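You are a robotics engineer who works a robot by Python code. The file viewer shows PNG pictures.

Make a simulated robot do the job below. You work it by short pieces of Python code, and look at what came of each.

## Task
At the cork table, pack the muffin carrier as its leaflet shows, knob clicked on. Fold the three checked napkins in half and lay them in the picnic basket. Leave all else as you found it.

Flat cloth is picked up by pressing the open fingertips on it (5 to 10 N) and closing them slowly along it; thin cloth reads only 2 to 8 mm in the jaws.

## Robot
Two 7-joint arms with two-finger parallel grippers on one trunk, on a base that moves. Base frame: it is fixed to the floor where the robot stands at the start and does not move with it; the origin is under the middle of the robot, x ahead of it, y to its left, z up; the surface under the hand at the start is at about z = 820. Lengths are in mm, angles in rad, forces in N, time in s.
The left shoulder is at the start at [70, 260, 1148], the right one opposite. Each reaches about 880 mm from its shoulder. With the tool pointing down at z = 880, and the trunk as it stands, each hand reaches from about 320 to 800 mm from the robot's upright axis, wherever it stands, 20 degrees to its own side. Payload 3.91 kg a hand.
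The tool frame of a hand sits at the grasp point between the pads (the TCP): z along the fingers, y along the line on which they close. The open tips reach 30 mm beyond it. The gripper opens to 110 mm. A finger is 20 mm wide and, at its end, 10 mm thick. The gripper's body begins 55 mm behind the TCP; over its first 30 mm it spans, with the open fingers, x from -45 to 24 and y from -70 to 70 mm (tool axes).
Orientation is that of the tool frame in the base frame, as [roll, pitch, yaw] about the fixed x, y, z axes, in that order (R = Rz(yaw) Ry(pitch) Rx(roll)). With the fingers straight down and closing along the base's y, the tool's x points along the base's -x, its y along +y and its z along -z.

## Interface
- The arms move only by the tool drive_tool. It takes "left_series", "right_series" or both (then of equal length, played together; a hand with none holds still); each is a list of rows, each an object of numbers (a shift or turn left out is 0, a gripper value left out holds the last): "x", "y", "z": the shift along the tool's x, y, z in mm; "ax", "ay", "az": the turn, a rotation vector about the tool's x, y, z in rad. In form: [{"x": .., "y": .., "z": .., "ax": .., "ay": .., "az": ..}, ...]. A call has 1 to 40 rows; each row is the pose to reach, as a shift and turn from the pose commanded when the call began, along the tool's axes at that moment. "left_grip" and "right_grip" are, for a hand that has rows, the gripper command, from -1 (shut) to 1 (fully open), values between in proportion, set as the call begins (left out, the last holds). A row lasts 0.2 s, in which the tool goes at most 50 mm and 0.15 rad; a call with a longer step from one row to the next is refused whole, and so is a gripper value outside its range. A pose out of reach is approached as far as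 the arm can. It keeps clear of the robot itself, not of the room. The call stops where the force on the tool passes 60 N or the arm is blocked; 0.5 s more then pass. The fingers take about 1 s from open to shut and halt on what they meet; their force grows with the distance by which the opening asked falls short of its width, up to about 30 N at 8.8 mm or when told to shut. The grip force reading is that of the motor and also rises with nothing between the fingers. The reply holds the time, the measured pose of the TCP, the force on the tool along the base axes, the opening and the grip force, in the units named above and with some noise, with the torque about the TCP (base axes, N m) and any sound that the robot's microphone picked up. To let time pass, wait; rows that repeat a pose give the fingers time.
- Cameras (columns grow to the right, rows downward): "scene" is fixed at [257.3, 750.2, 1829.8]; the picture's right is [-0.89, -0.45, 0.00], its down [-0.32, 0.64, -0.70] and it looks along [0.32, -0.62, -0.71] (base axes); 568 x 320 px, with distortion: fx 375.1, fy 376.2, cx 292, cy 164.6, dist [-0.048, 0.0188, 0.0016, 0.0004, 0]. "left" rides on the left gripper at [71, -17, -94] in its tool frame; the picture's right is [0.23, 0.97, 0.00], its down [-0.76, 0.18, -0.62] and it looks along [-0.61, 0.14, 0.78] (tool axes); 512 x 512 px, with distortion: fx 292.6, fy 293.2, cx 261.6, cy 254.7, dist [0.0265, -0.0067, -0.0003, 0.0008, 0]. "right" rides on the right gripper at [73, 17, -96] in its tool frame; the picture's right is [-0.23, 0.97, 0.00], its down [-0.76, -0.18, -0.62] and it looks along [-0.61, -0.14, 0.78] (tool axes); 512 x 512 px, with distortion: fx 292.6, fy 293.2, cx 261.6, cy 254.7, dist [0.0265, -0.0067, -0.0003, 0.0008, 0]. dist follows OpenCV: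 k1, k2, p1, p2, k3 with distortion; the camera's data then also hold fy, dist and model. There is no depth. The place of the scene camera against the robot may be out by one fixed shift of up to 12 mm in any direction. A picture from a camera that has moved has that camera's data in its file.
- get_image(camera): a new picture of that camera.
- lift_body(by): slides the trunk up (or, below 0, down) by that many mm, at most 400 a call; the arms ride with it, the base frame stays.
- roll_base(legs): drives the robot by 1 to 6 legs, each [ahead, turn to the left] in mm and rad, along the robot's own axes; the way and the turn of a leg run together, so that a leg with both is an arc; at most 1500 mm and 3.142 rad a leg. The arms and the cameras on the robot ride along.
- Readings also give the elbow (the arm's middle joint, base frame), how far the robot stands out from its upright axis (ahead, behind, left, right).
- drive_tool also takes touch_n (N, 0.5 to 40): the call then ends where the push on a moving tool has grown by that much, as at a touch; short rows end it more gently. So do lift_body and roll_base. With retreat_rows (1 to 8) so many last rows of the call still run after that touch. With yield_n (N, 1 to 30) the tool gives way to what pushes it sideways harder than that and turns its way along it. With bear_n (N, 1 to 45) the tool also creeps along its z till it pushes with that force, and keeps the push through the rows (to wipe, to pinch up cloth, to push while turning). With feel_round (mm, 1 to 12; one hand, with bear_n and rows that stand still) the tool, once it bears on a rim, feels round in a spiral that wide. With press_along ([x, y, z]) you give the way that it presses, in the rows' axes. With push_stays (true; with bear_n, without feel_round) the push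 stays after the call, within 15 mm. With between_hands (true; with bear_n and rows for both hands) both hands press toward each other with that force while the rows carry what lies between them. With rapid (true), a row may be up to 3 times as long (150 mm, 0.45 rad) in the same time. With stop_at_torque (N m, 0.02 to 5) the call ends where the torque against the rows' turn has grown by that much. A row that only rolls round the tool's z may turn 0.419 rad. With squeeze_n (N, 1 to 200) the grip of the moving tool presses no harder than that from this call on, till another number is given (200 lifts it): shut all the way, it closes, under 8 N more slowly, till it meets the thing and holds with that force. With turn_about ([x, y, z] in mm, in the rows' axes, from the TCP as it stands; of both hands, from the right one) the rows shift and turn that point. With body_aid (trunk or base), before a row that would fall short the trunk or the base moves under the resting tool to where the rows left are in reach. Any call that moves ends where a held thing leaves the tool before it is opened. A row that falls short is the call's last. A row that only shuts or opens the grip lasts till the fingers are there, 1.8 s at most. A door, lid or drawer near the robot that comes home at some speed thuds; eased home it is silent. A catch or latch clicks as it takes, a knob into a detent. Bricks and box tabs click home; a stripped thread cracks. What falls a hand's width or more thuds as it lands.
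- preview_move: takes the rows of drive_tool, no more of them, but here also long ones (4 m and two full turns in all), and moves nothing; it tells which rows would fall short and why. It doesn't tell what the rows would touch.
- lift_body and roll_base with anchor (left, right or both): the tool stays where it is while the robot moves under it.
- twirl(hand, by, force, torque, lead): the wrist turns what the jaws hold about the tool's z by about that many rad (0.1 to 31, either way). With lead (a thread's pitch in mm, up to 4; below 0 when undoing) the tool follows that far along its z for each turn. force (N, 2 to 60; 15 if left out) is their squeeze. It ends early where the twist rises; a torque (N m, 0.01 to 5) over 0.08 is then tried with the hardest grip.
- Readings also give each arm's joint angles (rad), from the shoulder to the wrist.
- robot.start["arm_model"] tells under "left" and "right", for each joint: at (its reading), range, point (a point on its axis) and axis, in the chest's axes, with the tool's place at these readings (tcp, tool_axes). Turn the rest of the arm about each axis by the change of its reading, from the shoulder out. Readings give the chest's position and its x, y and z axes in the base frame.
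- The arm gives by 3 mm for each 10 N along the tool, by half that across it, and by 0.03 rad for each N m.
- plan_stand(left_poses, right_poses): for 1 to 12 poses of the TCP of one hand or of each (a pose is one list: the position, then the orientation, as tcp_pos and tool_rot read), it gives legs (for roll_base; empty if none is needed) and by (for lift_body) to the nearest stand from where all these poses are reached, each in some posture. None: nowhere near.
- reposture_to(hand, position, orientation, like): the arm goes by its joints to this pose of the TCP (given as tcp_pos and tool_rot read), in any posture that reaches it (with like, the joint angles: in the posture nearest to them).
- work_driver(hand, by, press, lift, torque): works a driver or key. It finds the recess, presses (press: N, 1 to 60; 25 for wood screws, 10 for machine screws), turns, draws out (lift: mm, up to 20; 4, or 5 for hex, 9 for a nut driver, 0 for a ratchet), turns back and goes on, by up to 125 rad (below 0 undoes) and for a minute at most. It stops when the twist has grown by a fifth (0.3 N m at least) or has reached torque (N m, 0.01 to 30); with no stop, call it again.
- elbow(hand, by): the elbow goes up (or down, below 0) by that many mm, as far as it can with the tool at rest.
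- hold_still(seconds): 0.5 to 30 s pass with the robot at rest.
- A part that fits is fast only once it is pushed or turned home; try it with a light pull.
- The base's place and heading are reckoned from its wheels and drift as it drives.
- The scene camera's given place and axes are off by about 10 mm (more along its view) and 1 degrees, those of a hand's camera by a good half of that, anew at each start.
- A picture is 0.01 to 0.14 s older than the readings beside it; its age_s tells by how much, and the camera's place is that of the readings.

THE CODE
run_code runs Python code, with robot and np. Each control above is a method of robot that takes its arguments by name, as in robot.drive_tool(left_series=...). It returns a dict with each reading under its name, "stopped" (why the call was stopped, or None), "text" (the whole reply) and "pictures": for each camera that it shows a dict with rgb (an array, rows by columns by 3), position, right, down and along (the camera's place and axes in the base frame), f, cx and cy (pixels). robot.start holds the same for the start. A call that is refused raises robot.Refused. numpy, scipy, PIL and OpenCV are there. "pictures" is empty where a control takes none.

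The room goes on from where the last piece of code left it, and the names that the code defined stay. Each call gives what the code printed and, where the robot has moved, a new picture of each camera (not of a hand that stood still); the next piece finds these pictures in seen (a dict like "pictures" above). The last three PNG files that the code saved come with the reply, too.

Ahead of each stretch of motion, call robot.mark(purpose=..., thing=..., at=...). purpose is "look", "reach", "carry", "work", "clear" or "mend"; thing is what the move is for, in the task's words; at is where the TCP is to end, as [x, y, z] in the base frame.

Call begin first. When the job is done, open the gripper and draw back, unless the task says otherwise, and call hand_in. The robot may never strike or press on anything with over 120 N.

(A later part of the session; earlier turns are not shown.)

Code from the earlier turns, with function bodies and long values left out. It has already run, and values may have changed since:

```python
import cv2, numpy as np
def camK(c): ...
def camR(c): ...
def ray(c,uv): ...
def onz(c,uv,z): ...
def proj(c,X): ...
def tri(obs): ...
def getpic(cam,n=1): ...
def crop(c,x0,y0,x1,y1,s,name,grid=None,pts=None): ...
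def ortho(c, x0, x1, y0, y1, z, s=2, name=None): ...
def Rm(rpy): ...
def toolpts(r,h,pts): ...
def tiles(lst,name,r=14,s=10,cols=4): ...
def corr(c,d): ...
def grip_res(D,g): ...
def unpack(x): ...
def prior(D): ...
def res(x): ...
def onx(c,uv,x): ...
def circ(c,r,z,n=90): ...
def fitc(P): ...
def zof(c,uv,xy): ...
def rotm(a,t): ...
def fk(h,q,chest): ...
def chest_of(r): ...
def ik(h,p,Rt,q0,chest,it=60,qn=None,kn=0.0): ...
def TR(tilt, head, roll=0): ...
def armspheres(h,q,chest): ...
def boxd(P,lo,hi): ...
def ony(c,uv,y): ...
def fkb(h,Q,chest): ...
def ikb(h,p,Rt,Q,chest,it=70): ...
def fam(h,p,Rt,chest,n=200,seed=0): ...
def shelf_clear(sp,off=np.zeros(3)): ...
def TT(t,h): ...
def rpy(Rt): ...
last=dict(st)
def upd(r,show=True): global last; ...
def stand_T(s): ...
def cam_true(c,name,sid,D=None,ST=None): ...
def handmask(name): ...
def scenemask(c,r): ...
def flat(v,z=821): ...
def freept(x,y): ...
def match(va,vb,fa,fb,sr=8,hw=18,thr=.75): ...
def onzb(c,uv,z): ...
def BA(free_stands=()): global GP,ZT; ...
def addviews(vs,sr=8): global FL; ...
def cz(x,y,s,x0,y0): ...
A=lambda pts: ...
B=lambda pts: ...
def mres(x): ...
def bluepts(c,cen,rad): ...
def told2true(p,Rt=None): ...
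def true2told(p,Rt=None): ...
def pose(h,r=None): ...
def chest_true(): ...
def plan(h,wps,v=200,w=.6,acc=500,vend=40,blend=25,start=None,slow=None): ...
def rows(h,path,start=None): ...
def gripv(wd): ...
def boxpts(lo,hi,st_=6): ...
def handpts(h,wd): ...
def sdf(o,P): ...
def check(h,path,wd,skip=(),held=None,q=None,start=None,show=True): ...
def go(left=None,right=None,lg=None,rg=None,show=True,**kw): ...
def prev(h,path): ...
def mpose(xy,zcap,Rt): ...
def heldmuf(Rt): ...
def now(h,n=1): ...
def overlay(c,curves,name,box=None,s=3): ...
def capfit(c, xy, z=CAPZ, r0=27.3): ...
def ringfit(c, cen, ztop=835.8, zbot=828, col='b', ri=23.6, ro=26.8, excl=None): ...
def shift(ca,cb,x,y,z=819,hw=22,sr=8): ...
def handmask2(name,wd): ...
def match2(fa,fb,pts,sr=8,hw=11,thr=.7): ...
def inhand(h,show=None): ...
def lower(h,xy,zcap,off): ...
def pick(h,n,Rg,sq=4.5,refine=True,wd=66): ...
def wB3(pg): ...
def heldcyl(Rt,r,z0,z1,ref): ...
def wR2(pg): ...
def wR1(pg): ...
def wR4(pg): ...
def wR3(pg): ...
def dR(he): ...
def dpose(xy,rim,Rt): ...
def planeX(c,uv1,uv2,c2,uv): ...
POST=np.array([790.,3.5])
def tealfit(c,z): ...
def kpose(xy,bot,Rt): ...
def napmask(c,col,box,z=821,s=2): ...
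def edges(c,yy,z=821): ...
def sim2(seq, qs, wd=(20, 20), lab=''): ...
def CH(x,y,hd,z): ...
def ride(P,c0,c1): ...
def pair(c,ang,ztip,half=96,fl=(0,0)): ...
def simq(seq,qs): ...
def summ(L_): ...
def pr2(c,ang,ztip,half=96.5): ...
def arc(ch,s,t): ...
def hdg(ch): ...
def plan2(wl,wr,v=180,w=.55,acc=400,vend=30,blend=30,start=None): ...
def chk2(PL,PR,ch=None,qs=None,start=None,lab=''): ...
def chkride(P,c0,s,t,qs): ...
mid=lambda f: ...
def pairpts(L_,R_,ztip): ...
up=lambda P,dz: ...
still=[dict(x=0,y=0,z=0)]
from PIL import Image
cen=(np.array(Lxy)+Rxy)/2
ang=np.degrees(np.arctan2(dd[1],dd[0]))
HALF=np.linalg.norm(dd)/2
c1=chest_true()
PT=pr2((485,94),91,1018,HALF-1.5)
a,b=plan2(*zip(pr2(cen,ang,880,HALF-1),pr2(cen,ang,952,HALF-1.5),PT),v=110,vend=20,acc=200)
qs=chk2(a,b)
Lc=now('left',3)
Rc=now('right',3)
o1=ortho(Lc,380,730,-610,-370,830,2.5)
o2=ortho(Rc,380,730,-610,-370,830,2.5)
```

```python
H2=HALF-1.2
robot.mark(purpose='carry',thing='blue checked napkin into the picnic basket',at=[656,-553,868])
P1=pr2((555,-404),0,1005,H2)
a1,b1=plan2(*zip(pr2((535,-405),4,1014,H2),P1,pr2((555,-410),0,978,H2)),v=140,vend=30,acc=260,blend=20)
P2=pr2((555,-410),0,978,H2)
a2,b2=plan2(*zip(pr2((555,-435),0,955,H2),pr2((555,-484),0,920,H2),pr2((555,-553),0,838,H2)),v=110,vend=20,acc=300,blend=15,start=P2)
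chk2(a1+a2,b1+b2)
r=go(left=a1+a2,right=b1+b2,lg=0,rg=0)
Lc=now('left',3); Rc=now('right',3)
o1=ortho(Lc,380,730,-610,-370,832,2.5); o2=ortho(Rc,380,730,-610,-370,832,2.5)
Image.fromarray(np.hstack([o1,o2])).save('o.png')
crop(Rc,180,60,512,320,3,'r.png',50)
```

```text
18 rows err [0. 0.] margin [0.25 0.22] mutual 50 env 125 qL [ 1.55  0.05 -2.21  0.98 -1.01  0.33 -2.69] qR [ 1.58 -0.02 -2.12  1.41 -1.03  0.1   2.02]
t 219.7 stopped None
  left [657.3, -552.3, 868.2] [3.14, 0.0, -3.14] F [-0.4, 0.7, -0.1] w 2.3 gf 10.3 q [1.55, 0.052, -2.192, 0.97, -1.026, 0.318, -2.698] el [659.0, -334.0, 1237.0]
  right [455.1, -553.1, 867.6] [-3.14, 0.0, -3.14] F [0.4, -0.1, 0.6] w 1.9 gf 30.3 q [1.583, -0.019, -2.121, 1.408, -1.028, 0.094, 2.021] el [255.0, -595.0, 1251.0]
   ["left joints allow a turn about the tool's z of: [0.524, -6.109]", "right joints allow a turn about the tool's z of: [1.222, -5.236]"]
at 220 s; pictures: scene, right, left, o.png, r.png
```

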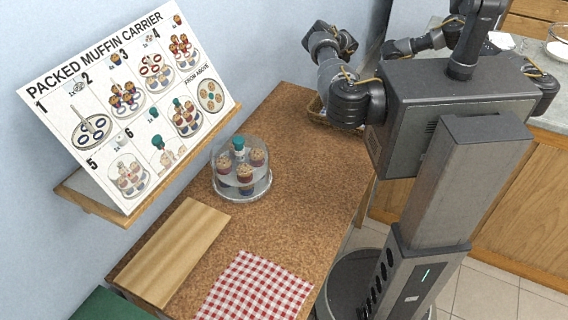

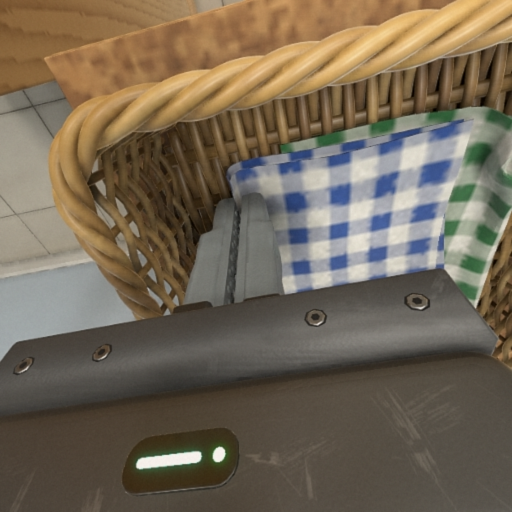

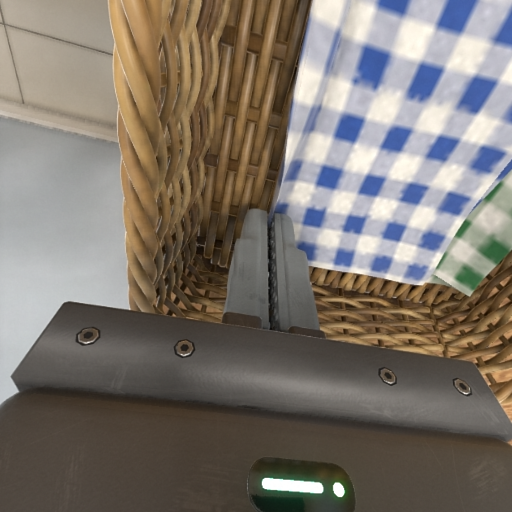

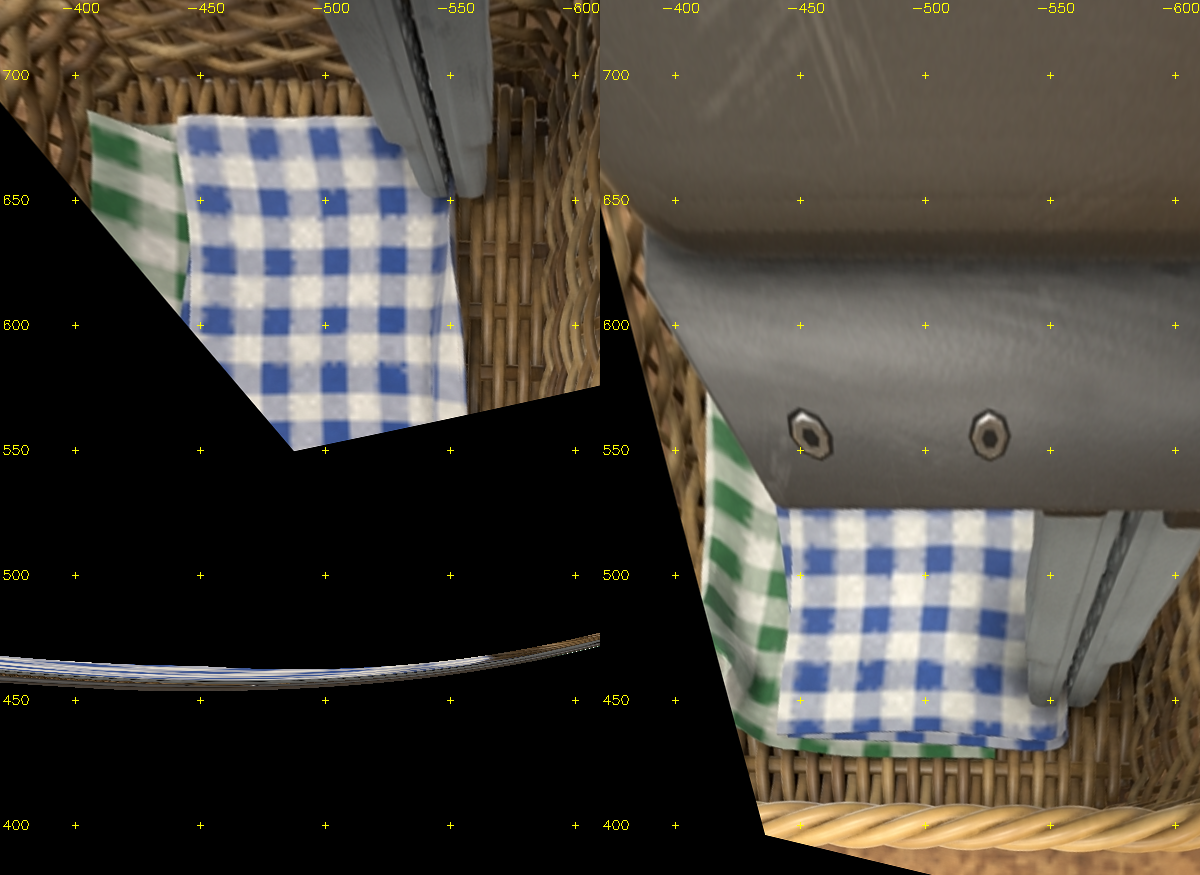

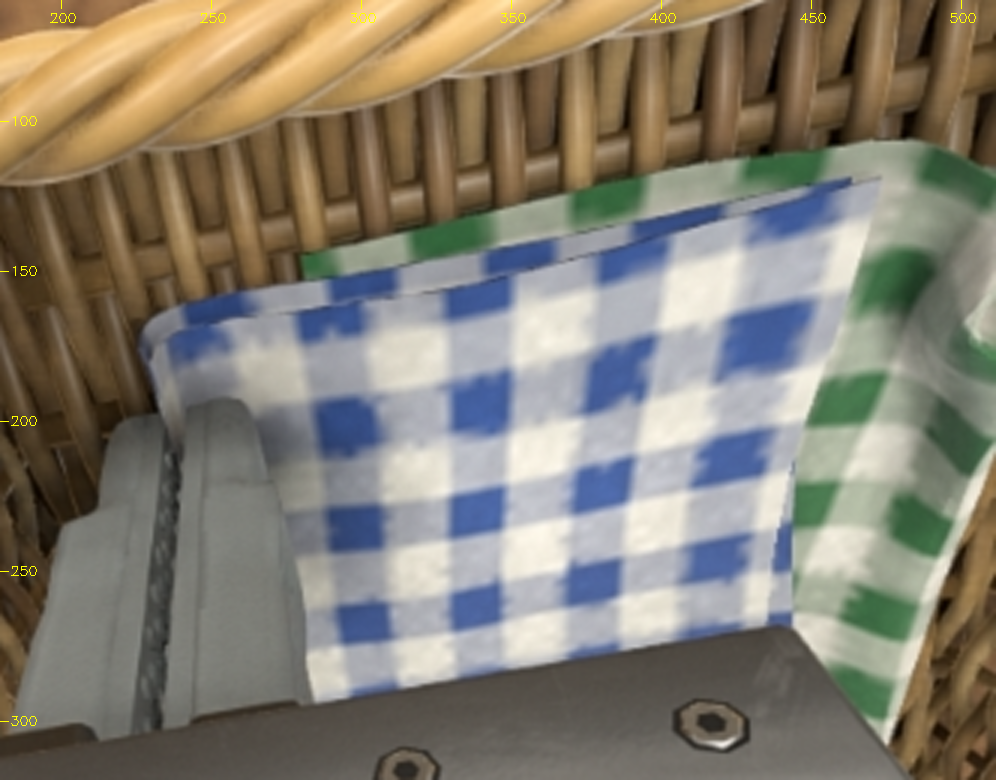

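```python
c0=chest_true(); q0=(last['left_joint angles'],last['right_joint angles'])
PR_=pairpts((534,476),(526,272),825)
for s_,t_ in [(-60,1.8),(-30,1.85),(-90,1.7),(0,1.9)]:
    c1=arc(c0,s_,t_); print('==',s_,t_,c1[0].round(),round(hdg(c1),2))
    for (cxy,an,zt) in [((520,-430),5,975),((490,-420),10,975)]:
        P0=pr2(cxy,an,zt,H2)
        a,b=plan2(*zip(pr2((555,-555),0,860,H2),pr2((555,-550),0,910,H2),P0),v=150)
        qs=chk2(a,b)
        e=chkride(P0,c0,s_,t_,qs)
        d=[]
        for f in np.linspace(0,1,41):
            P=ride(P0,c0,arc(c0,s_*f,t_*f)); d.append([np.linalg.norm(p[0][:2]-POST[:2]) for p in P])
        print('min dist to post',np.min(d,0).round())
        st=(e[1],e[2]); a,b=plan2(*zip(up(PR_,70),PR_),start=st); chk2(a,b,ch=c1,qs=qs,start=st)
```

```text
== -60 1.8 [ 150.  -90. 1263.] 0.8
 9 rows err [0. 0.] margin [0.25 0.28] mutual 50 env 140 qL [ 1.84  0.41 -1.97  1.87 -1.22  0.15 -2.19] qR [ 1.84 -0.02 -1.88  1.94 -1.19  0.14  2.43]
ride err [0. 0.] margin [0.25 0.28] mutual 45 env 10 to [ 150.  -90. 1263.] 0.8 [ 372.  392. 1005.] [ 435.  200. 1005.]
min dist to post [ 85. 220.]
 10 rows err [1. 0.] margin [0.03 0.28] mutual 36 env 68 qL [ 1.46 -0.17 -2.53  0.52 -0.87  0.7  -2.97] qR [ 1.54 -0.06 -2.1   1.33 -1.05  0.09  2.26]
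 10 rows err [0. 0.] margin [0.23 0.29] mutual 50 env 143 qL [ 1.83  0.4  -1.93  1.99 -1.24  0.11 -1.97] qR [ 1.85  0.03 -1.88  2.06 -1.17  0.11  2.41]
ride err [0. 0.] margin [0.23 0.29] mutual 45 env 19 to [ 150.  -90. 1263.] 0.8 [ 361.  358. 1005.] [ 440.  172. 1005.]
min dist to post [121. 237.]
 11 rows err [1. 0.] margin [0.03 0.29] mutual 36 env 68 qL [ 1.46 -0.17 -2.54  0.52 -0.87  0.7  -2.96] qR [ 1.54 -0.06 -2.11  1.33 -1.04  0.09  2.27]
== -30 1.85 [ 176.  -93. 1263.] 0.85
 9 rows err [0. 0.] margin [0.25 0.28] mutual 50 env 140 qL [ 1.84  0.41 -1.97  1.87 -1.22  0.15 -2.19] qR [ 1.84 -0.02 -1.88  1.94 -1.19  0.14  2.43]
ride err [0. 0.] margin [0.25 0.28] mutual 45 env 1 to [ 176.  -93. 1263.] 0.85 [ 374.  399. 1005.] [ 446.  211. 1005.]
min dist to post [ 76. 205.]
 10 rows err [0. 0.] margin [0.03 0.28] mutual 34 env 44 qL [ 1.49 -0.16 -2.5   0.62 -0.86  0.64 -2.97] qR [ 1.54 -0.04 -2.09  1.41 -1.06  0.04  2.36]
 10 rows err [0. 0.] margin [0.23 0.29] mutual 50 env 143 qL [ 1.83  0.4  -1.93  1.99 -1.24  0.11 -1.97] qR [ 1.85  0.03 -1.88  2.06 -1.17  0.11  2.41]
ride err [0. 0.] margin [0.23 0.29] mutual 45 env 17 to [ 176.  -93. 1263.] 0.85 [ 364.  364. 1005.] [ 453.  182. 1005.]
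min dist to post [112. 221.]
 11 rows err [0. 0.] margin [0.03 0.29] mutual 34 env 44 qL [ 1.49 -0.16 -2.5   0.62 -0.86  0.64 -2.97] qR [ 1.54 -0.04 -2.09  1.41 -1.05  0.05  2.36]
== -90 1.7 [ 123.  -83. 1263.] 0.7
 9 rows err [0. 0.] margin [0.25 0.28] mutual 50 env 140 qL [ 1.84  0.41 -1.97  1.87 -1.22  0.15 -2.19] qR [ 1.84 -0.02 -1.88  1.94 -1.19  0.14  2.43]
ride err [0. 0.] margin [0.25 0.28] mutual 46 env 17 to [ 123.  -83. 1263.] 0.7 [ 392.  374. 1005.] [ 436.  177. 1005.]
min dist to post [ 95. 236.]
 10 rows err [0. 0.] margin [0.03 0.24] mutual 43 env 105 qL [ 1.48 -0.06 -2.44  0.59 -0.92  0.61 -2.97] qR [ 1.53 -0.16 -2.14  1.17 -1.04  0.17  2.13]
 10 rows err [0. 0.] margin [0.23 0.29] mutual 50 env 143 qL [ 1.83  0.4  -1.93  1.99 -1.24  0.11 -1.97] qR [ 1.85  0.03 -1.88  2.06 -1.17  0.11  2.41]
ride err [0. 0.] margin [0.23 0.29] mutual 46 env 24 to [ 123.  -83. 1263.] 0.7 [ 378.  341. 1005.] [ 438.  148. 1005.]
min dist to post [131. 255.]
 11 rows err [0. 0.] margin [0.03 0.24] mutual 43 env 102 qL [ 1.48 -0.06 -2.44  0.59 -0.92  0.61 -2.97] qR [ 1.53 -0.16 -2.14  1.17 -1.04  0.17  2.13]
== 0 1.9 [ 202.  -95. 1263.] 0.9
 9 rows err [0. 0.] margin [0.25 0.28] mutual 50 env 140 qL [ 1.84  0.41 -1.97  1.87 -1.22  0.15 -2.19] qR [ 1.84 -0.02 -1.88  1.94 -1.19  0.14  2.43]
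ride err [0. 0.] margin [0.25 0.28] mutual 45 env -7 to [ 202.  -95. 1263.] 0.9 [ 375.  407. 1005.] [ 456.  222. 1005.]
min dist to post [ 67. 190.]
 10 rows err [0. 0.] margin [0.03 0.28] mutual 32 env 22 qL [ 1.52 -0.15 -2.47  0.71 -0.86  0.59 -2.97] qR [ 1.53 -0.02 -2.07  1.49 -1.07  0.    2.46]
 10 rows err [0. 0.] margin [0.23 0.29] mutual 50 env 143 qL [ 1.83  0.4  -1.93  1.99 -1.24  0.11 -1.97] qR [ 1.85  0.03 -1.88  2.06 -1.17  0.11  2.41]
ride err [0. 0.] margin [0.23 0.29] mutual 45 env 16 to [ 202.  -95. 1263.] 0.9 [ 367.  371. 1005.] [ 465.  194. 1005.]
min dist to post [102. 206.]
 10 rows err [0. 0.] margin [0.03 0.29] mutual 32 env 22 qL [ 1.52 -0.15 -2.47  0.71 -0.86  0.59 -2.97] qR [ 1.54 -0.02 -2.08  1.49 -1.06  0.    2.46]
at 220 s; pictures: none, as the robot has not moved
```

```python
P0=pr2((470,-405),14,985,H2)
a,b=plan2(*zip(pr2((555,-555),0,860,H2),pr2((555,-550),0,910,H2),P0),v=150)
qs=chk2(a,b)
for s_,t_ in [(-60,1.6),(-90,1.6),(-60,1.5),(-90,1.5),(-30,1.5),(-60,1.4),(-120,1.65)]:
    c1=arc(c0,s_,t_); print('==',s_,t_,c1[0].round(),round(hdg(c1),2))
    e=chkride(P0,c0,s_,t_,qs)
    d=[]
    for f in np.linspace(0,1,41):
        P=ride(P0,c0,arc(c0,s_*f,t_*f)); d.append([np.linalg.norm(p[0][:2]-POST[:2]) for p in P])
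    print('min dist to post',np.min(d,0).round())
    st=(e[1],e[2]); a,b=plan2(*zip(up(PR_,70),PR_),start=st); q2=chk2(a,b,ch=c1,qs=qs,start=st)
    a,b=plan2(*zip(up(PR_,125),up(st,30)),start=PR_); q2=chk2(a,b,ch=c1,qs=q2,start=PR_)
```

```text
11 rows err [0. 0.] margin [0.21 0.3 ] mutual 49 env 145 qL [ 1.84  0.39 -1.9   2.12 -1.25  0.1  -1.77] qR [ 1.88  0.05 -1.87  2.15 -1.17  0.11  2.41]
== -60 1.6 [ 149.  -85. 1263.] 0.6
ride err [0. 0.] margin [0.21 0.3 ] mutual 46 env 29 to [ 149.  -85. 1263.] 0.6 [ 423.  290. 1015.] [ 478.   95. 1015.]
min dist to post [153. 258.]
 11 rows err [0. 0.] margin [0.08 0.06] mutual 49 env 98 qL [ 1.54  0.26 -2.21  1.02 -0.98  0.29 -2.92] qR [ 1.52 -0.34 -2.16  1.04 -1.04  0.23  2.1 ]
 12 rows err [0. 0.] margin [0.08 0.06] mutual 49 env 117 qL [ 1.9   0.4  -1.86  2.13 -1.28  0.18 -1.76] qR [ 1.92  0.07 -1.8   2.16 -1.2   0.18  2.41]
== -90 1.6 [ 123.  -79. 1263.] 0.6
ride err [0. 0.] margin [0.21 0.3 ] mutual 46 env 33 to [ 123.  -79. 1263.] 0.6 [ 397.  295. 1015.] [ 452.  101. 1015.]
min dist to post [163. 275.]
 11 rows err [0. 0.] margin [0.06 0.1 ] mutual 49 env 114 qL [ 1.52  0.16 -2.25  0.87 -0.98  0.38 -2.94] qR [ 1.52 -0.3  -2.17  1.02 -1.03  0.25  2.05]
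 13 rows err [0. 0.] margin [0.06 0.1 ] mutual 49 env 132 qL [ 1.9   0.4  -1.86  2.13 -1.28  0.18 -1.76] qR [ 1.93  0.07 -1.81  2.16 -1.2   0.18  2.41]
== -60 1.5 [ 149.  -82. 1263.] 0.5
ride err [0. 0.] margin [0.21 0.3 ] mutual 47 env 30 to [ 149.  -82. 1263.] 0.5 [ 459.  264. 1015.] [ 494.   64. 1015.]
min dist to post [154. 260.]
 11 rows err [ 0. 18.] margin [0.14 0.03] mutual 50 env 112 qL [ 1.56  0.44 -2.18  1.2  -0.99  0.2  -2.86] qR [ 1.25 -0.37 -1.56  0.77 -1.41 -0.3   1.65]
 13 rows err [ 0. 18.] margin [0.15 0.03] mutual 50 env 99 qL [ 1.9   0.4  -1.86  2.13 -1.27  0.18 -1.76] qR [ 1.77  0.09 -1.62  2.15 -1.44  0.15  2.4 ]
== -90 1.5 [ 122.  -75. 1263.] 0.5
ride err [0. 0.] margin [0.21 0.3 ] mutual 47 env 33 to [ 122.  -75. 1263.] 0.5 [ 433.  270. 1015.] [ 468.   71. 1015.]
min dist to post [164. 278.]
 11 rows err [ 0. 11.] margin [0.13 0.03] mutual 50 env 128 qL [ 1.54  0.36 -2.19  1.08 -0.99  0.26 -2.87] qR [ 1.27 -0.37 -1.57  0.68 -1.4  -0.25  1.57]
 13 rows err [ 0. 11.] margin [0.13 0.03] mutual 50 env 115 qL [ 1.9   0.4  -1.86  2.13 -1.28  0.18 -1.76] qR [ 1.77  0.09 -1.62  2.15 -1.44  0.15  2.4 ]
== -30 1.5 [ 175.  -89. 1263.] 0.5
ride err [0. 0.] margin [0.21 0.3 ] mutual 47 env 26 to [ 175.  -89. 1263.] 0.5 [ 486.  257. 1015.] [ 521.   58. 1015.]
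min dist to post [144. 241.]
 11 rows err [ 0. 29.] margin [0.15 0.03] mutual 50 env 97 qL [ 1.56  0.52 -2.17  1.31 -0.99  0.14 -2.85] qR [ 1.24 -0.37 -1.56  0.86 -1.42 -0.32  1.74]
 13 rows err [ 0. 28.] margin [0.15 0.03] mutual 50 env 83 qL [ 1.91  0.4  -1.87  2.13 -1.27  0.18 -1.76] qR [ 1.77  0.09 -1.62  2.15 -1.44  0.15  2.4 ]
== -60 1.4 [ 149.  -79. 1263.] 0.4
ride err [0. 0.] margin [0.21 0.3 ] mutual 47 env 31 to [ 149.  -79. 1263.] 0.4 [ 492.  234. 1015.] [ 507.   32. 1015.]
min dist to post [156. 263.]
 12 rows err [ 0. 59.] margin [0.19 0.03] mutual 50 env 127 qL [ 1.57  0.61 -2.16  1.35 -0.99  0.12 -2.81] qR [ 1.29 -0.37 -1.68  0.92 -1.31 -0.2   1.71]
 13 rows err [ 0. 58.] margin [0.19 0.03] mutual 50 env 119 qL [ 1.91  0.4  -1.87  2.13 -1.27  0.18 -1.76] qR [ 1.77  0.09 -1.62  2.15 -1.44  0.15  2.4 ]
== -120 1.65 [  96.  -77. 1263.] 0.65
ride err [0. 0.] margin [0.21 0.3 ] mutual 46 env 35 to [  96.  -77. 1263.] 0.65 [ 352.  311. 1015.] [ 416.  119. 1015.]
min dist to post [171. 289.]
 12 rows err [0. 0.] margin [0.04 0.2 ] mutual 39 env 124 qL [ 1.46 -0.08 -2.49  0.5  -0.9   0.69 -2.95] qR [ 1.53 -0.2  -2.17  1.06 -1.03  0.23  2.03]
 13 rows err [0. 0.] margin [0.04 0.2 ] mutual 39 env 135 qL [ 1.92  0.4  -1.89  2.13 -1.25  0.18 -1.76] qR [ 1.93  0.07 -1.81  2.16 -1.2   0.18  2.41]
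at 220 s; pictures: none, as the robot has not moved
```

```python
P0=pr2((470,-405),14,985,H2)
robot.mark(purpose='clear',thing='blue checked napkin',at=[float(v) for v in P0[0][0].round()])
P1=pr2((555,-555),0,838,H2)
a0,b0=[P1[0]]*3,[P1[1]]*3
a,b=plan2(*zip(pr2((555,-558),0,862,H2),pr2((555,-554),0,912,H2),P0),v=160,vend=20,acc=250,start=P1)
chk2(a,b)
r=go(left=a0+a,right=b0+b,lg=21,rg=21)
Lc=now('left',3); Rc=now('right',3)
o1=ortho(Lc,380,730,-610,-370,832,2.5); o2=ortho(Rc,380,730,-610,-370,832,2.5)
Image.fromarray(np.hstack([o1,o2])).save('o.png')
```

```text
13 rows err [0. 0.] margin [0.21 0.3 ] mutual 49 env 145 qL [ 1.84  0.4  -1.9   2.12 -1.26  0.1  -1.77] qR [ 1.88  0.05 -1.87  2.15 -1.17  0.11  2.41]
t 223.5 stopped None
  left [569.7, -380.6, 1014.7] [-3.138, 0.002, -2.894] F [-0.4, 0.3, 0.0] w 21.3 gf 0.0 q [1.895, 0.377, -1.972, 2.122, -1.182, 0.112, -1.761] el [742.0, -244.0, 1366.0]
  right [373.2, -430.1, 1015.1] [3.14, 0.002, -2.899] F [-0.2, -0.3, 0.4] w 20.9 gf 0.1 q [1.897, 0.044, -1.89, 2.15, -1.141, 0.112, 2.41] el [229.0, -593.0, 1375.0]
   ["left joints allow a turn about the tool's z of: [1.222, -4.712]", "right joints allow a turn about the tool's z of: [0.524, -5.411]"]
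at 223 s; pictures: scene, right, left, o.png
```

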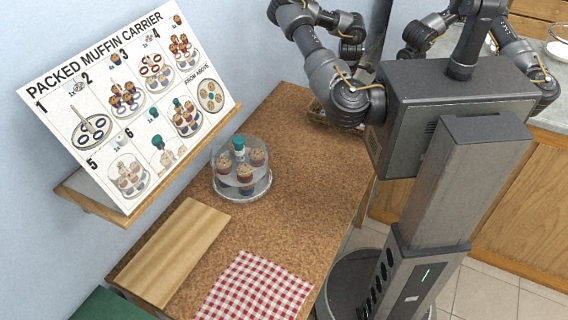

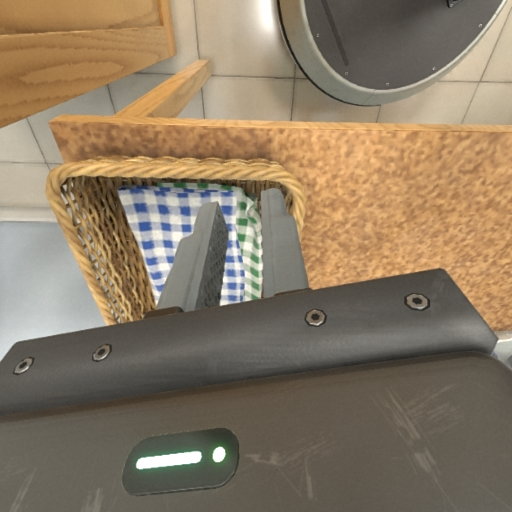

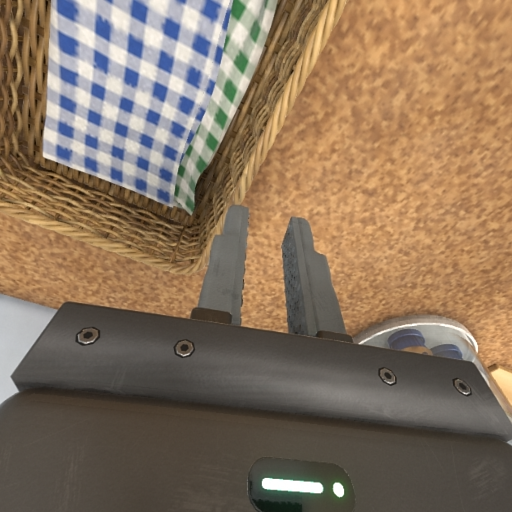

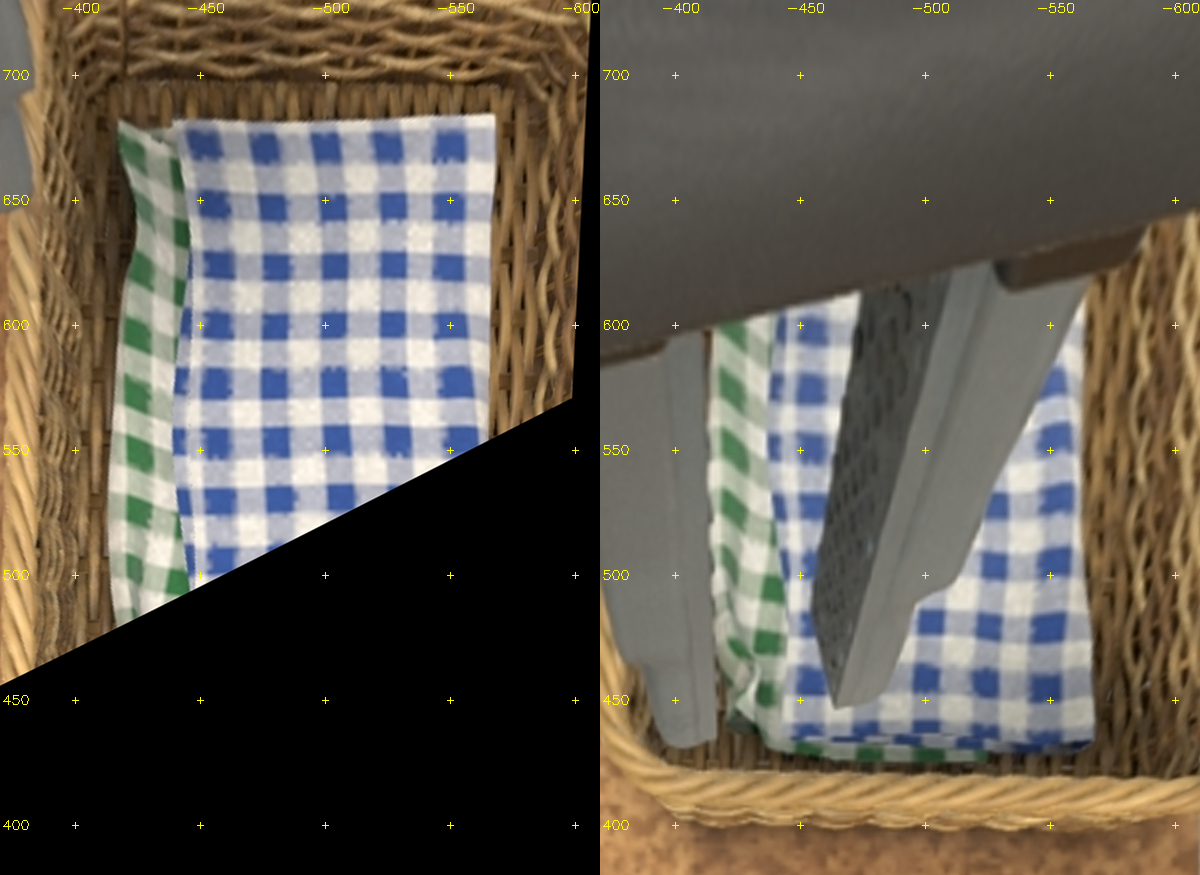

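```python
BLUE_L,BLUE_R=Lc,Rc
robot.mark(purpose='reach',thing='red checked napkin',at=[383,305,1015])
r=upd(robot.roll_base(legs=[[-90,1.63]]))
print(last['robot x, y, heading'],chest_true()[0])
Lc=now('left',3); Rc=now('right',3)
o1=ortho(Lc,360,720,200,580,821,1.8); o2=ortho(Rc,360,720,200,580,821,1.8)
Image.fromarray(np.hstack([o1,o2])).save('o.png')
for yy in (485,476,465): print('L',yy,edges(Lc,yy),edges(Rc,yy))
for yy in (285,275,268): print('R',yy,edges(Lc,yy),edges(Rc,yy))
```

```text
t 227.9 stopped None
  left [403.5, 291.5, 1014.4] [-3.138, 0.002, -1.311] F [-0.4, -0.4, 0.0] w 21.3 gf 0.2 q [1.894, 0.377, -1.972, 2.121, -1.182, 0.11, -1.761] el [265.0, 463.0, 1366.0]
  right [454.4, 95.7, 1015.4] [3.14, 0.002, -1.309] F [0.4, 0.2, -0.1] w 20.9 gf 0.1 q [1.897, 0.044, -1.888, 2.15, -1.141, 0.112, 2.403] el [619.0, -46.0, 1375.0]
[120.9, -79.8, 0.579] [ 122.188  -78.562 1262.3  ]
L 485 (np.float64(411.0), None) (None, None)
L 476 (np.float64(412.5), None) (None, None)
L 465 (np.float64(413.5), None) (None, None)
R 285 (np.float64(404.0), None) (None, np.float64(649.5))
R 275 (np.float64(402.5), None) (None, np.float64(648.5))
R 268 (np.float64(400.5), None) (None, np.float64(648.5))
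at 228 s; pictures: scene, right, left, o.png
```

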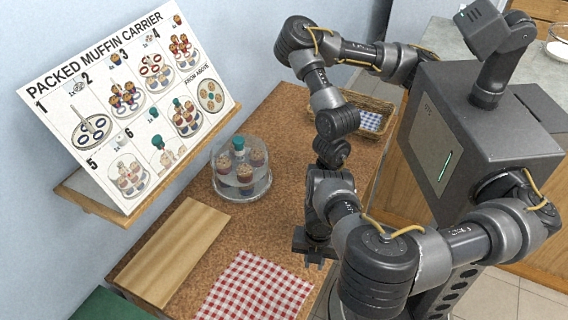

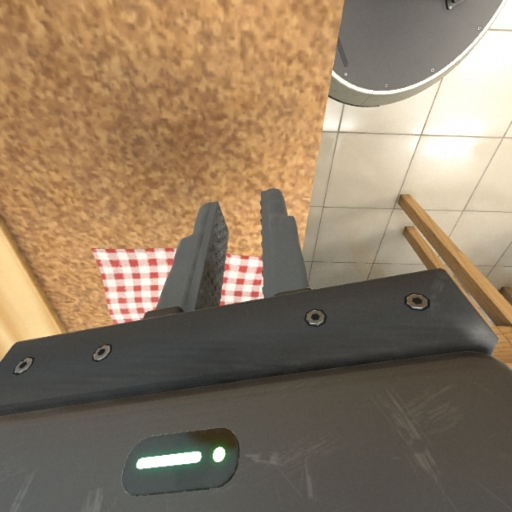

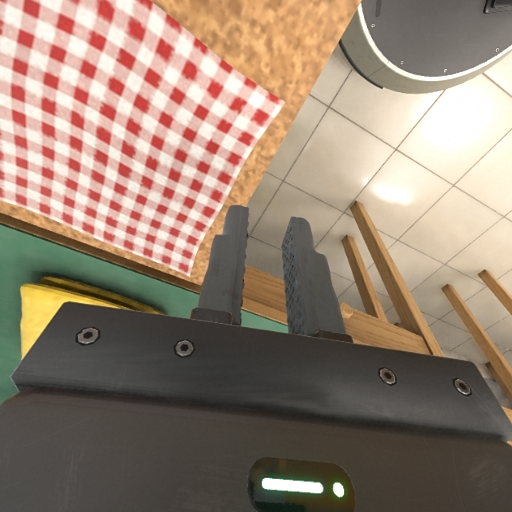

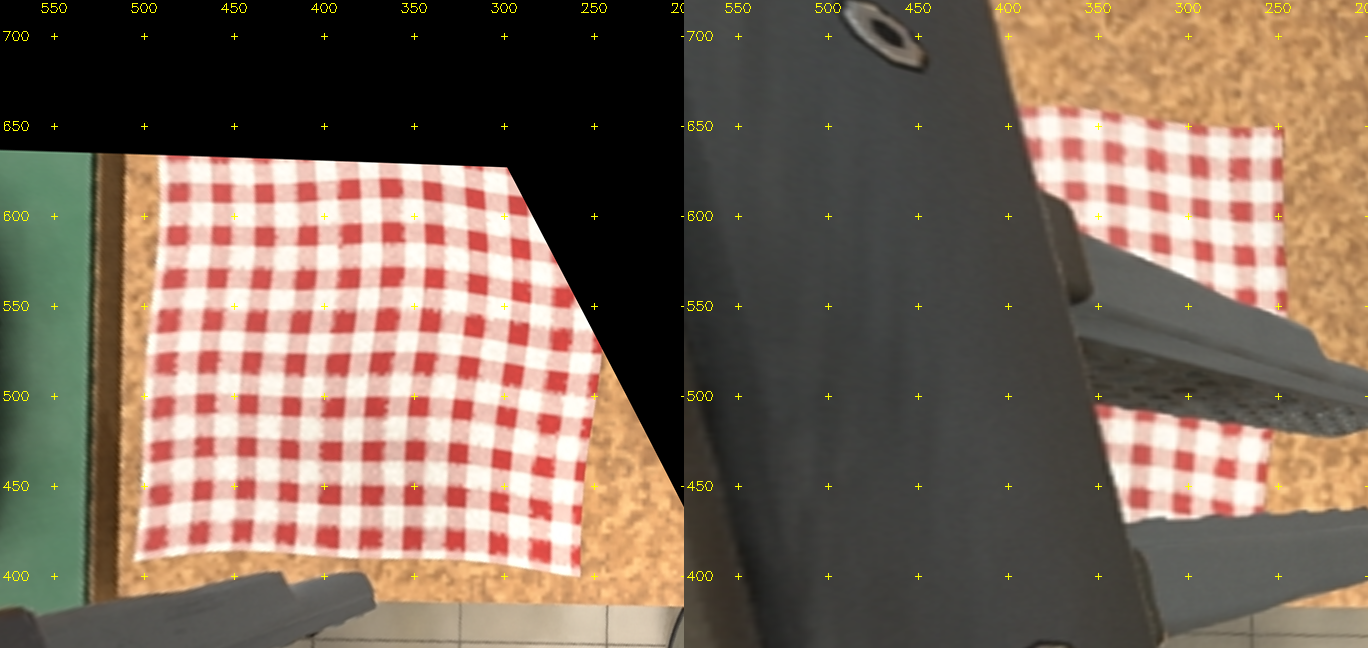

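```python
Lxy,Rxy=(536.2,474.5),(524.7,269.0)
PP=pairpts(Lxy,Rxy,825)
cen=(np.array(Lxy)+Rxy)/2; dd=np.array(Lxy)-Rxy; ang=np.degrees(np.arctan2(dd[1],dd[0])); HALF=np.linalg.norm(dd)/2; print(cen,ang,HALF)
a,b=plan2(*zip(up(PP,70),up(PP,-5)),v=170,vend=20,acc=300); chk2(a,b)
r=robot.preview_move(left_series=rows('left',a),right_series=rows('right',b)); print(r['text'])
```

```text
[530.45 371.75] 86.79700759349303 102.91076231376385
 13 rows err [0. 0.] margin [0.11 0.07] mutual 50 env 119 qL [ 1.54  0.18 -2.32  0.92 -0.92  0.4  -2.89] qR [ 1.52 -0.33 -2.2   1.01 -1.01  0.26  2.07]
every row is in reach
at 228 s; pictures: scene
```

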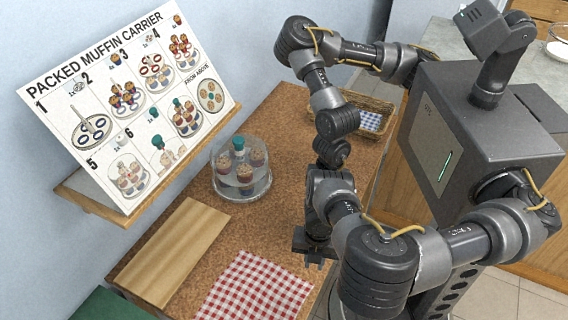

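```python
robot.mark(purpose='reach',thing='red checked napkin',at=[536,474,851])
a,b=plan2(*zip(up(PP,70),PP),v=170,vend=20,acc=300)
r=go(left=a,right=b,lg=42,rg=42)
Lc=now('left',2); Rc=now('right',2)
print(edges(Lc,460),edges(Lc,474),edges(Rc,266))
```

```text
t 230.9 stopped None
  left [535.9, 475.1, 854.5] [-3.14, 0.0, -1.623] F [-0.9, -0.6, -0.1] w 42.2 gf 0.0 q [1.543, 0.187, -2.29, 0.922, -0.939, 0.387, -2.904] el [324.0, 423.0, 1231.0]
  right [524.5, 269.1, 855.3] [-3.142, -0.003, -1.62] F [0.0, -0.2, 0.1] w 41.8 gf 0.0 q [1.504, -0.314, -2.135, 1.004, -1.072, 0.229, 2.026] el [538.0, 54.0, 1223.0]
   ["left joints allow a turn about the tool's z of: [0.175, -6.283]", "right joints allow a turn about the tool's z of: [1.222, -5.236]"]
(np.float64(413.5), np.float64(658.5)) (np.float64(412.5), np.float64(658.5)) (np.float64(400.0), np.float64(651.0))
at 231 s; pictures: scene, right, left
```

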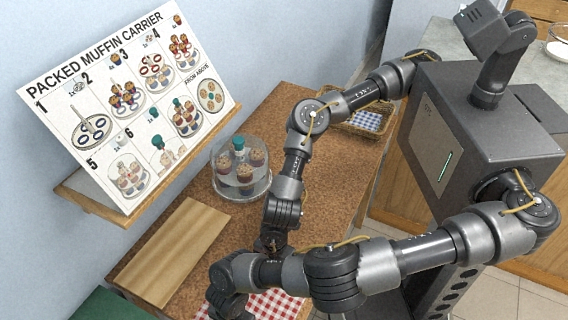

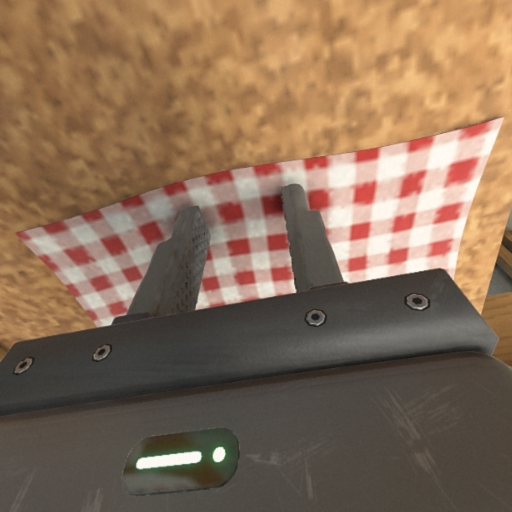

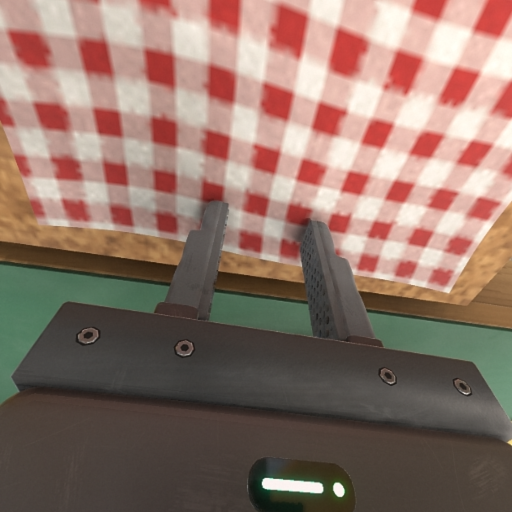

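```python
robot.mark(purpose='work',thing='red checked napkin: pinch up its centre line',at=[536,474,850])
r=upd(robot.drive_tool(left_series=still*3,right_series=still*3,bear_n=7))
r=upd(robot.drive_tool(left_series=still*8,right_series=still*8,bear_n=7,left_grip=-1,right_grip=-1,squeeze_n=7.9))
```

```text
t 231.8 stopped None
  left [535.5, 474.9, 850.7] [-3.14, 0.003, -1.623] F [-0.6, 1.0, 7.0] w 42.2 gf 0.0 q [1.531, 0.18, -2.297, 0.902, -0.932, 0.391, -2.908] el [326.0, 421.0, 1227.0]
  right [524.3, 269.2, 850.9] [-3.14, -0.002, -1.621] F [1.1, 0.6, 5.3] w 41.8 gf 0.0 q [1.492, -0.319, -2.142, 0.983, -1.066, 0.229, 2.018] el [536.0, 55.0, 1218.0]
   ["left joints allow a turn about the tool's z of: [0.175, -6.283]", "right joints allow a turn about the tool's z of: [1.396, -5.236]"]
t 236.5 stopped None
  left [535.8, 474.0, 850.7] [3.14, 0.0, -1.621] F [-1.1, -1.6, 8.5] w 2.3 gf 10.0 q [1.532, 0.176, -2.299, 0.901, -0.935, 0.398, -2.906] el [327.0, 420.0, 1227.0]
  right [524.0, 269.2, 850.9] [3.142, 0.004, -1.623] F [0.9, 0.6, 5.5] w 2.3 gf 12.6 q [1.492, -0.314, -2.135, 0.991, -1.066, 0.22, 2.019] el [537.0, 54.0, 1218.0]
   ["left joints allow a turn about the tool's z of: [0.175, -6.283]", "right joints allow a turn about the tool's z of: [1.396, -5.236]"]
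at 237 s; pictures: scene, right, left
```

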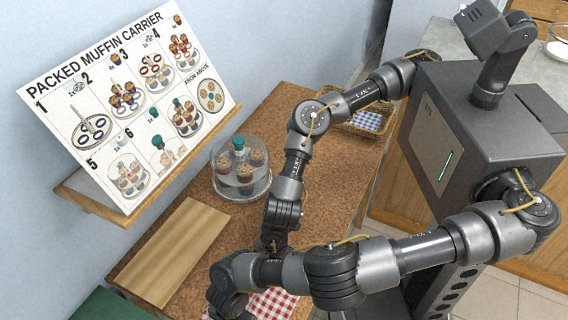

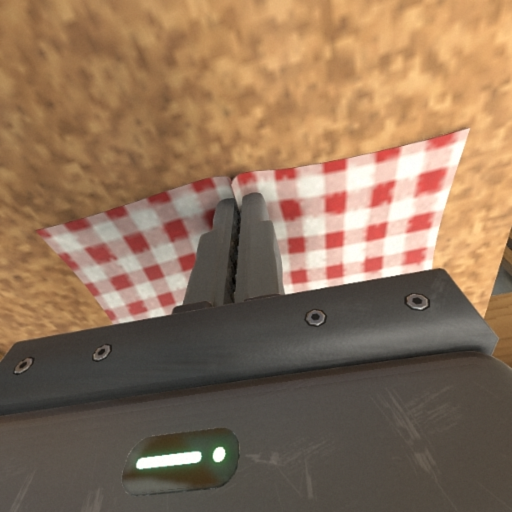

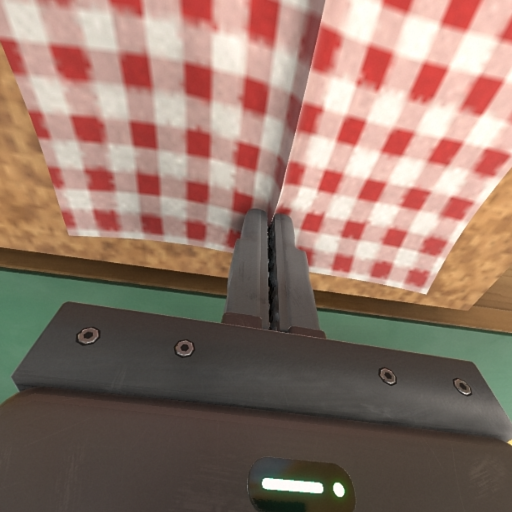

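```python
c1=chest_true(); H2=HALF-1.3
ARC_R=(90,-1.58)
cb=arc(c1,*ARC_R); print(cb[0].round(),hdg(cb))
PT=ride(pr2((468,-400),16,1014,H2),cb,c1); print(PT[0][0].round(),PT[1][0].round())
a,b=plan2(*zip(pr2(cen,ang,880,HALF-1),pr2(cen,ang,965,H2),PT),v=120,vend=20,acc=200); qs=chk2(a,b); e=chkride(PT,c1,*ARC_R,qs)
d=[]
for f in np.linspace(0,1,41):
    P=ride(PT,c1,arc(c1,ARC_R[0]*f,ARC_R[1]*f)); u=(P[0][0]-P[1][0])[:2]; u/=np.linalg.norm(u)
    d.append(min(np.linalg.norm(P[1][0][:2]-25*u+k*u*12.6-POST[:2]) for k in range(21)))
print('cloth min dist to post',round(min(d)), 'spacing',[round(np.linalg.norm(p[0]-q[0]),1) for p,q in zip(a,b)])
rr=robot.preview_move(left_series=rows('left',a),right_series=rows('right',b)); print(rr['text'])
if min(d)>135 and 'every row' in rr['text']:
    robot.mark(purpose='work',thing='red checked napkin: lift the fold so the halves fall together',at=[float(v) for v in PT[0][0].round()])
    r=go(left=a,right=b,lg=0,rg=0,squeeze_n=200)
    Rc=now('right',2); crop(Rc,170,90,310,230,7,'r.png',20)
```

```text
[ 200.  -96. 1262.] -0.9970765738989116
[ 394.  289. 1045.] [ 452.   94. 1044.]
 19 rows err [0. 0.] margin [0.1  0.09] mutual 48 env 132 qL [ 1.94  0.4  -1.91  2.17 -1.22  0.18 -1.7 ] qR [ 1.89  0.07 -1.76  2.16 -1.26  0.17  2.38]
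ride err [0. 0.] margin [0.24 0.21] mutual 48 env 56 to [ 200.  -96. 1262.] -1.0 [ 566. -372. 1044.] [ 370. -428. 1044.]
cloth min dist to post 154 spacing [np.float64(205.0), np.float64(204.6), np.float64(204.1), np.float64(203.8), np.float64(203.6), np.float64(203.4), np.float64(203.1), np.float64(202.3), np.float64(201.4), np.float64(200.8), np.float64(200.4), np.float64(200.2), np.float64(200.3), np.float64(200.6), np.float64(201.1), np.float64(201.8), np.float64(202.4), np.float64(202.9), np.float64(203.2)]
every row is in reach
t 240.7 stopped None
  left [392.8, 290.1, 1040.8] [3.14, 0.004, -1.288] F [-0.7, -0.4, -0.1] w 1.9 gf 29.8 q [1.929, 0.407, -1.908, 2.171, -1.234, 0.166, -1.705] el [253.0, 467.0, 1379.0]
  right [452.5, 95.3, 1042.1] [3.136, -0.003, -1.283] F [0.5, -0.2, -0.1] w 2.3 gf 12.4 q [1.916, 0.063, -1.801, 2.161, -1.206, 0.178, 2.386] el [621.0, -54.0, 1384.0]
   ["left joints allow a turn about the tool's z of: [1.222, -4.712]", "right joints allow a turn about the tool's z of: [0.524, -5.411]"]
at 241 s; pictures: scene, right, left, r.png
```

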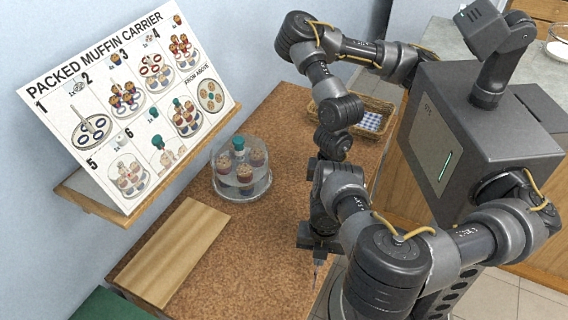

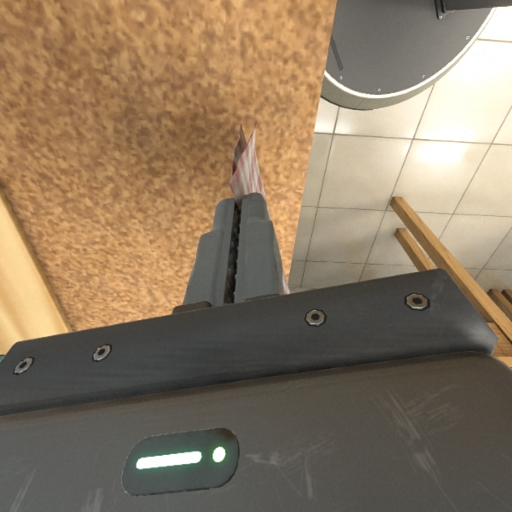

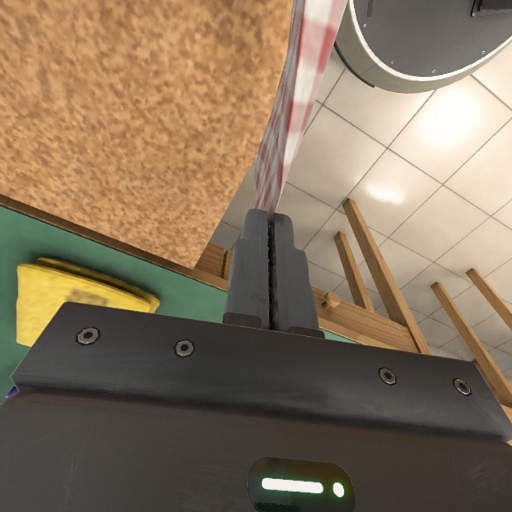

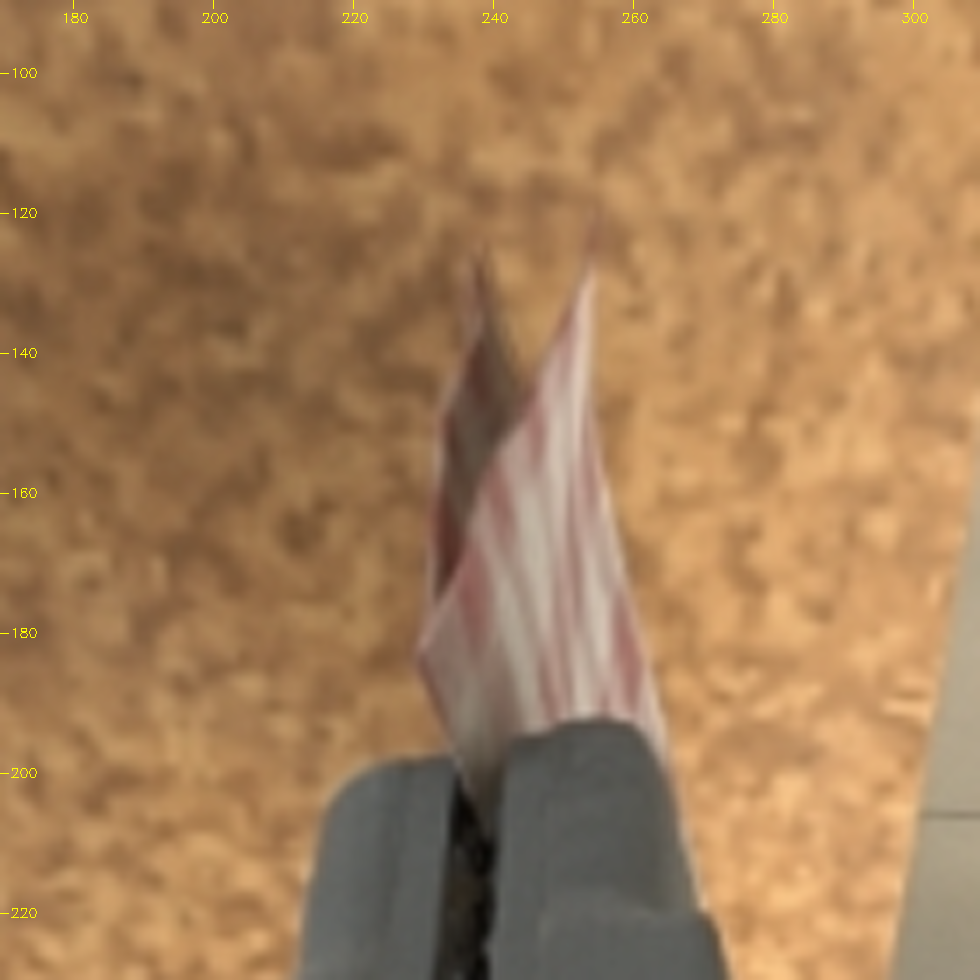

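```python
robot.mark(purpose='carry',thing='red checked napkin to the picnic basket',at=[568,-366,1042])
r=upd(robot.roll_base(legs=[[90,-1.57]]))
print(last['robot x, y, heading'],chest_true()[0])
Lc=now('left',3); Rc=now('right',3)
o1=ortho(Lc,380,730,-610,-370,832,2.5); o2=ortho(Rc,380,730,-610,-370,832,2.5)
Image.fromarray(np.hstack([o1,o2])).save('o.png')
```

```text
t 245.1 stopped None
  left [575.7, -357.7, 1040.6] [3.142, 0.003, -2.84] F [-1.1, 0.3, -0.3] w 1.9 gf 30.2 q [1.927, 0.405, -1.906, 2.169, -1.234, 0.166, -1.705] el [750.0, -215.0, 1378.0]
  right [381.9, -420.4, 1042.2] [-3.14, -0.004, -2.836] F [0.6, 0.2, -0.1] w 2.3 gf 11.9 q [1.918, 0.061, -1.801, 2.164, -1.21, 0.173, 2.391] el [237.0, -591.0, 1385.0]
[201.1, -97.4, -0.977] [ 201.765  -92.788 1262.4  ]
at 245 s; pictures: scene, right, left, o.png
```

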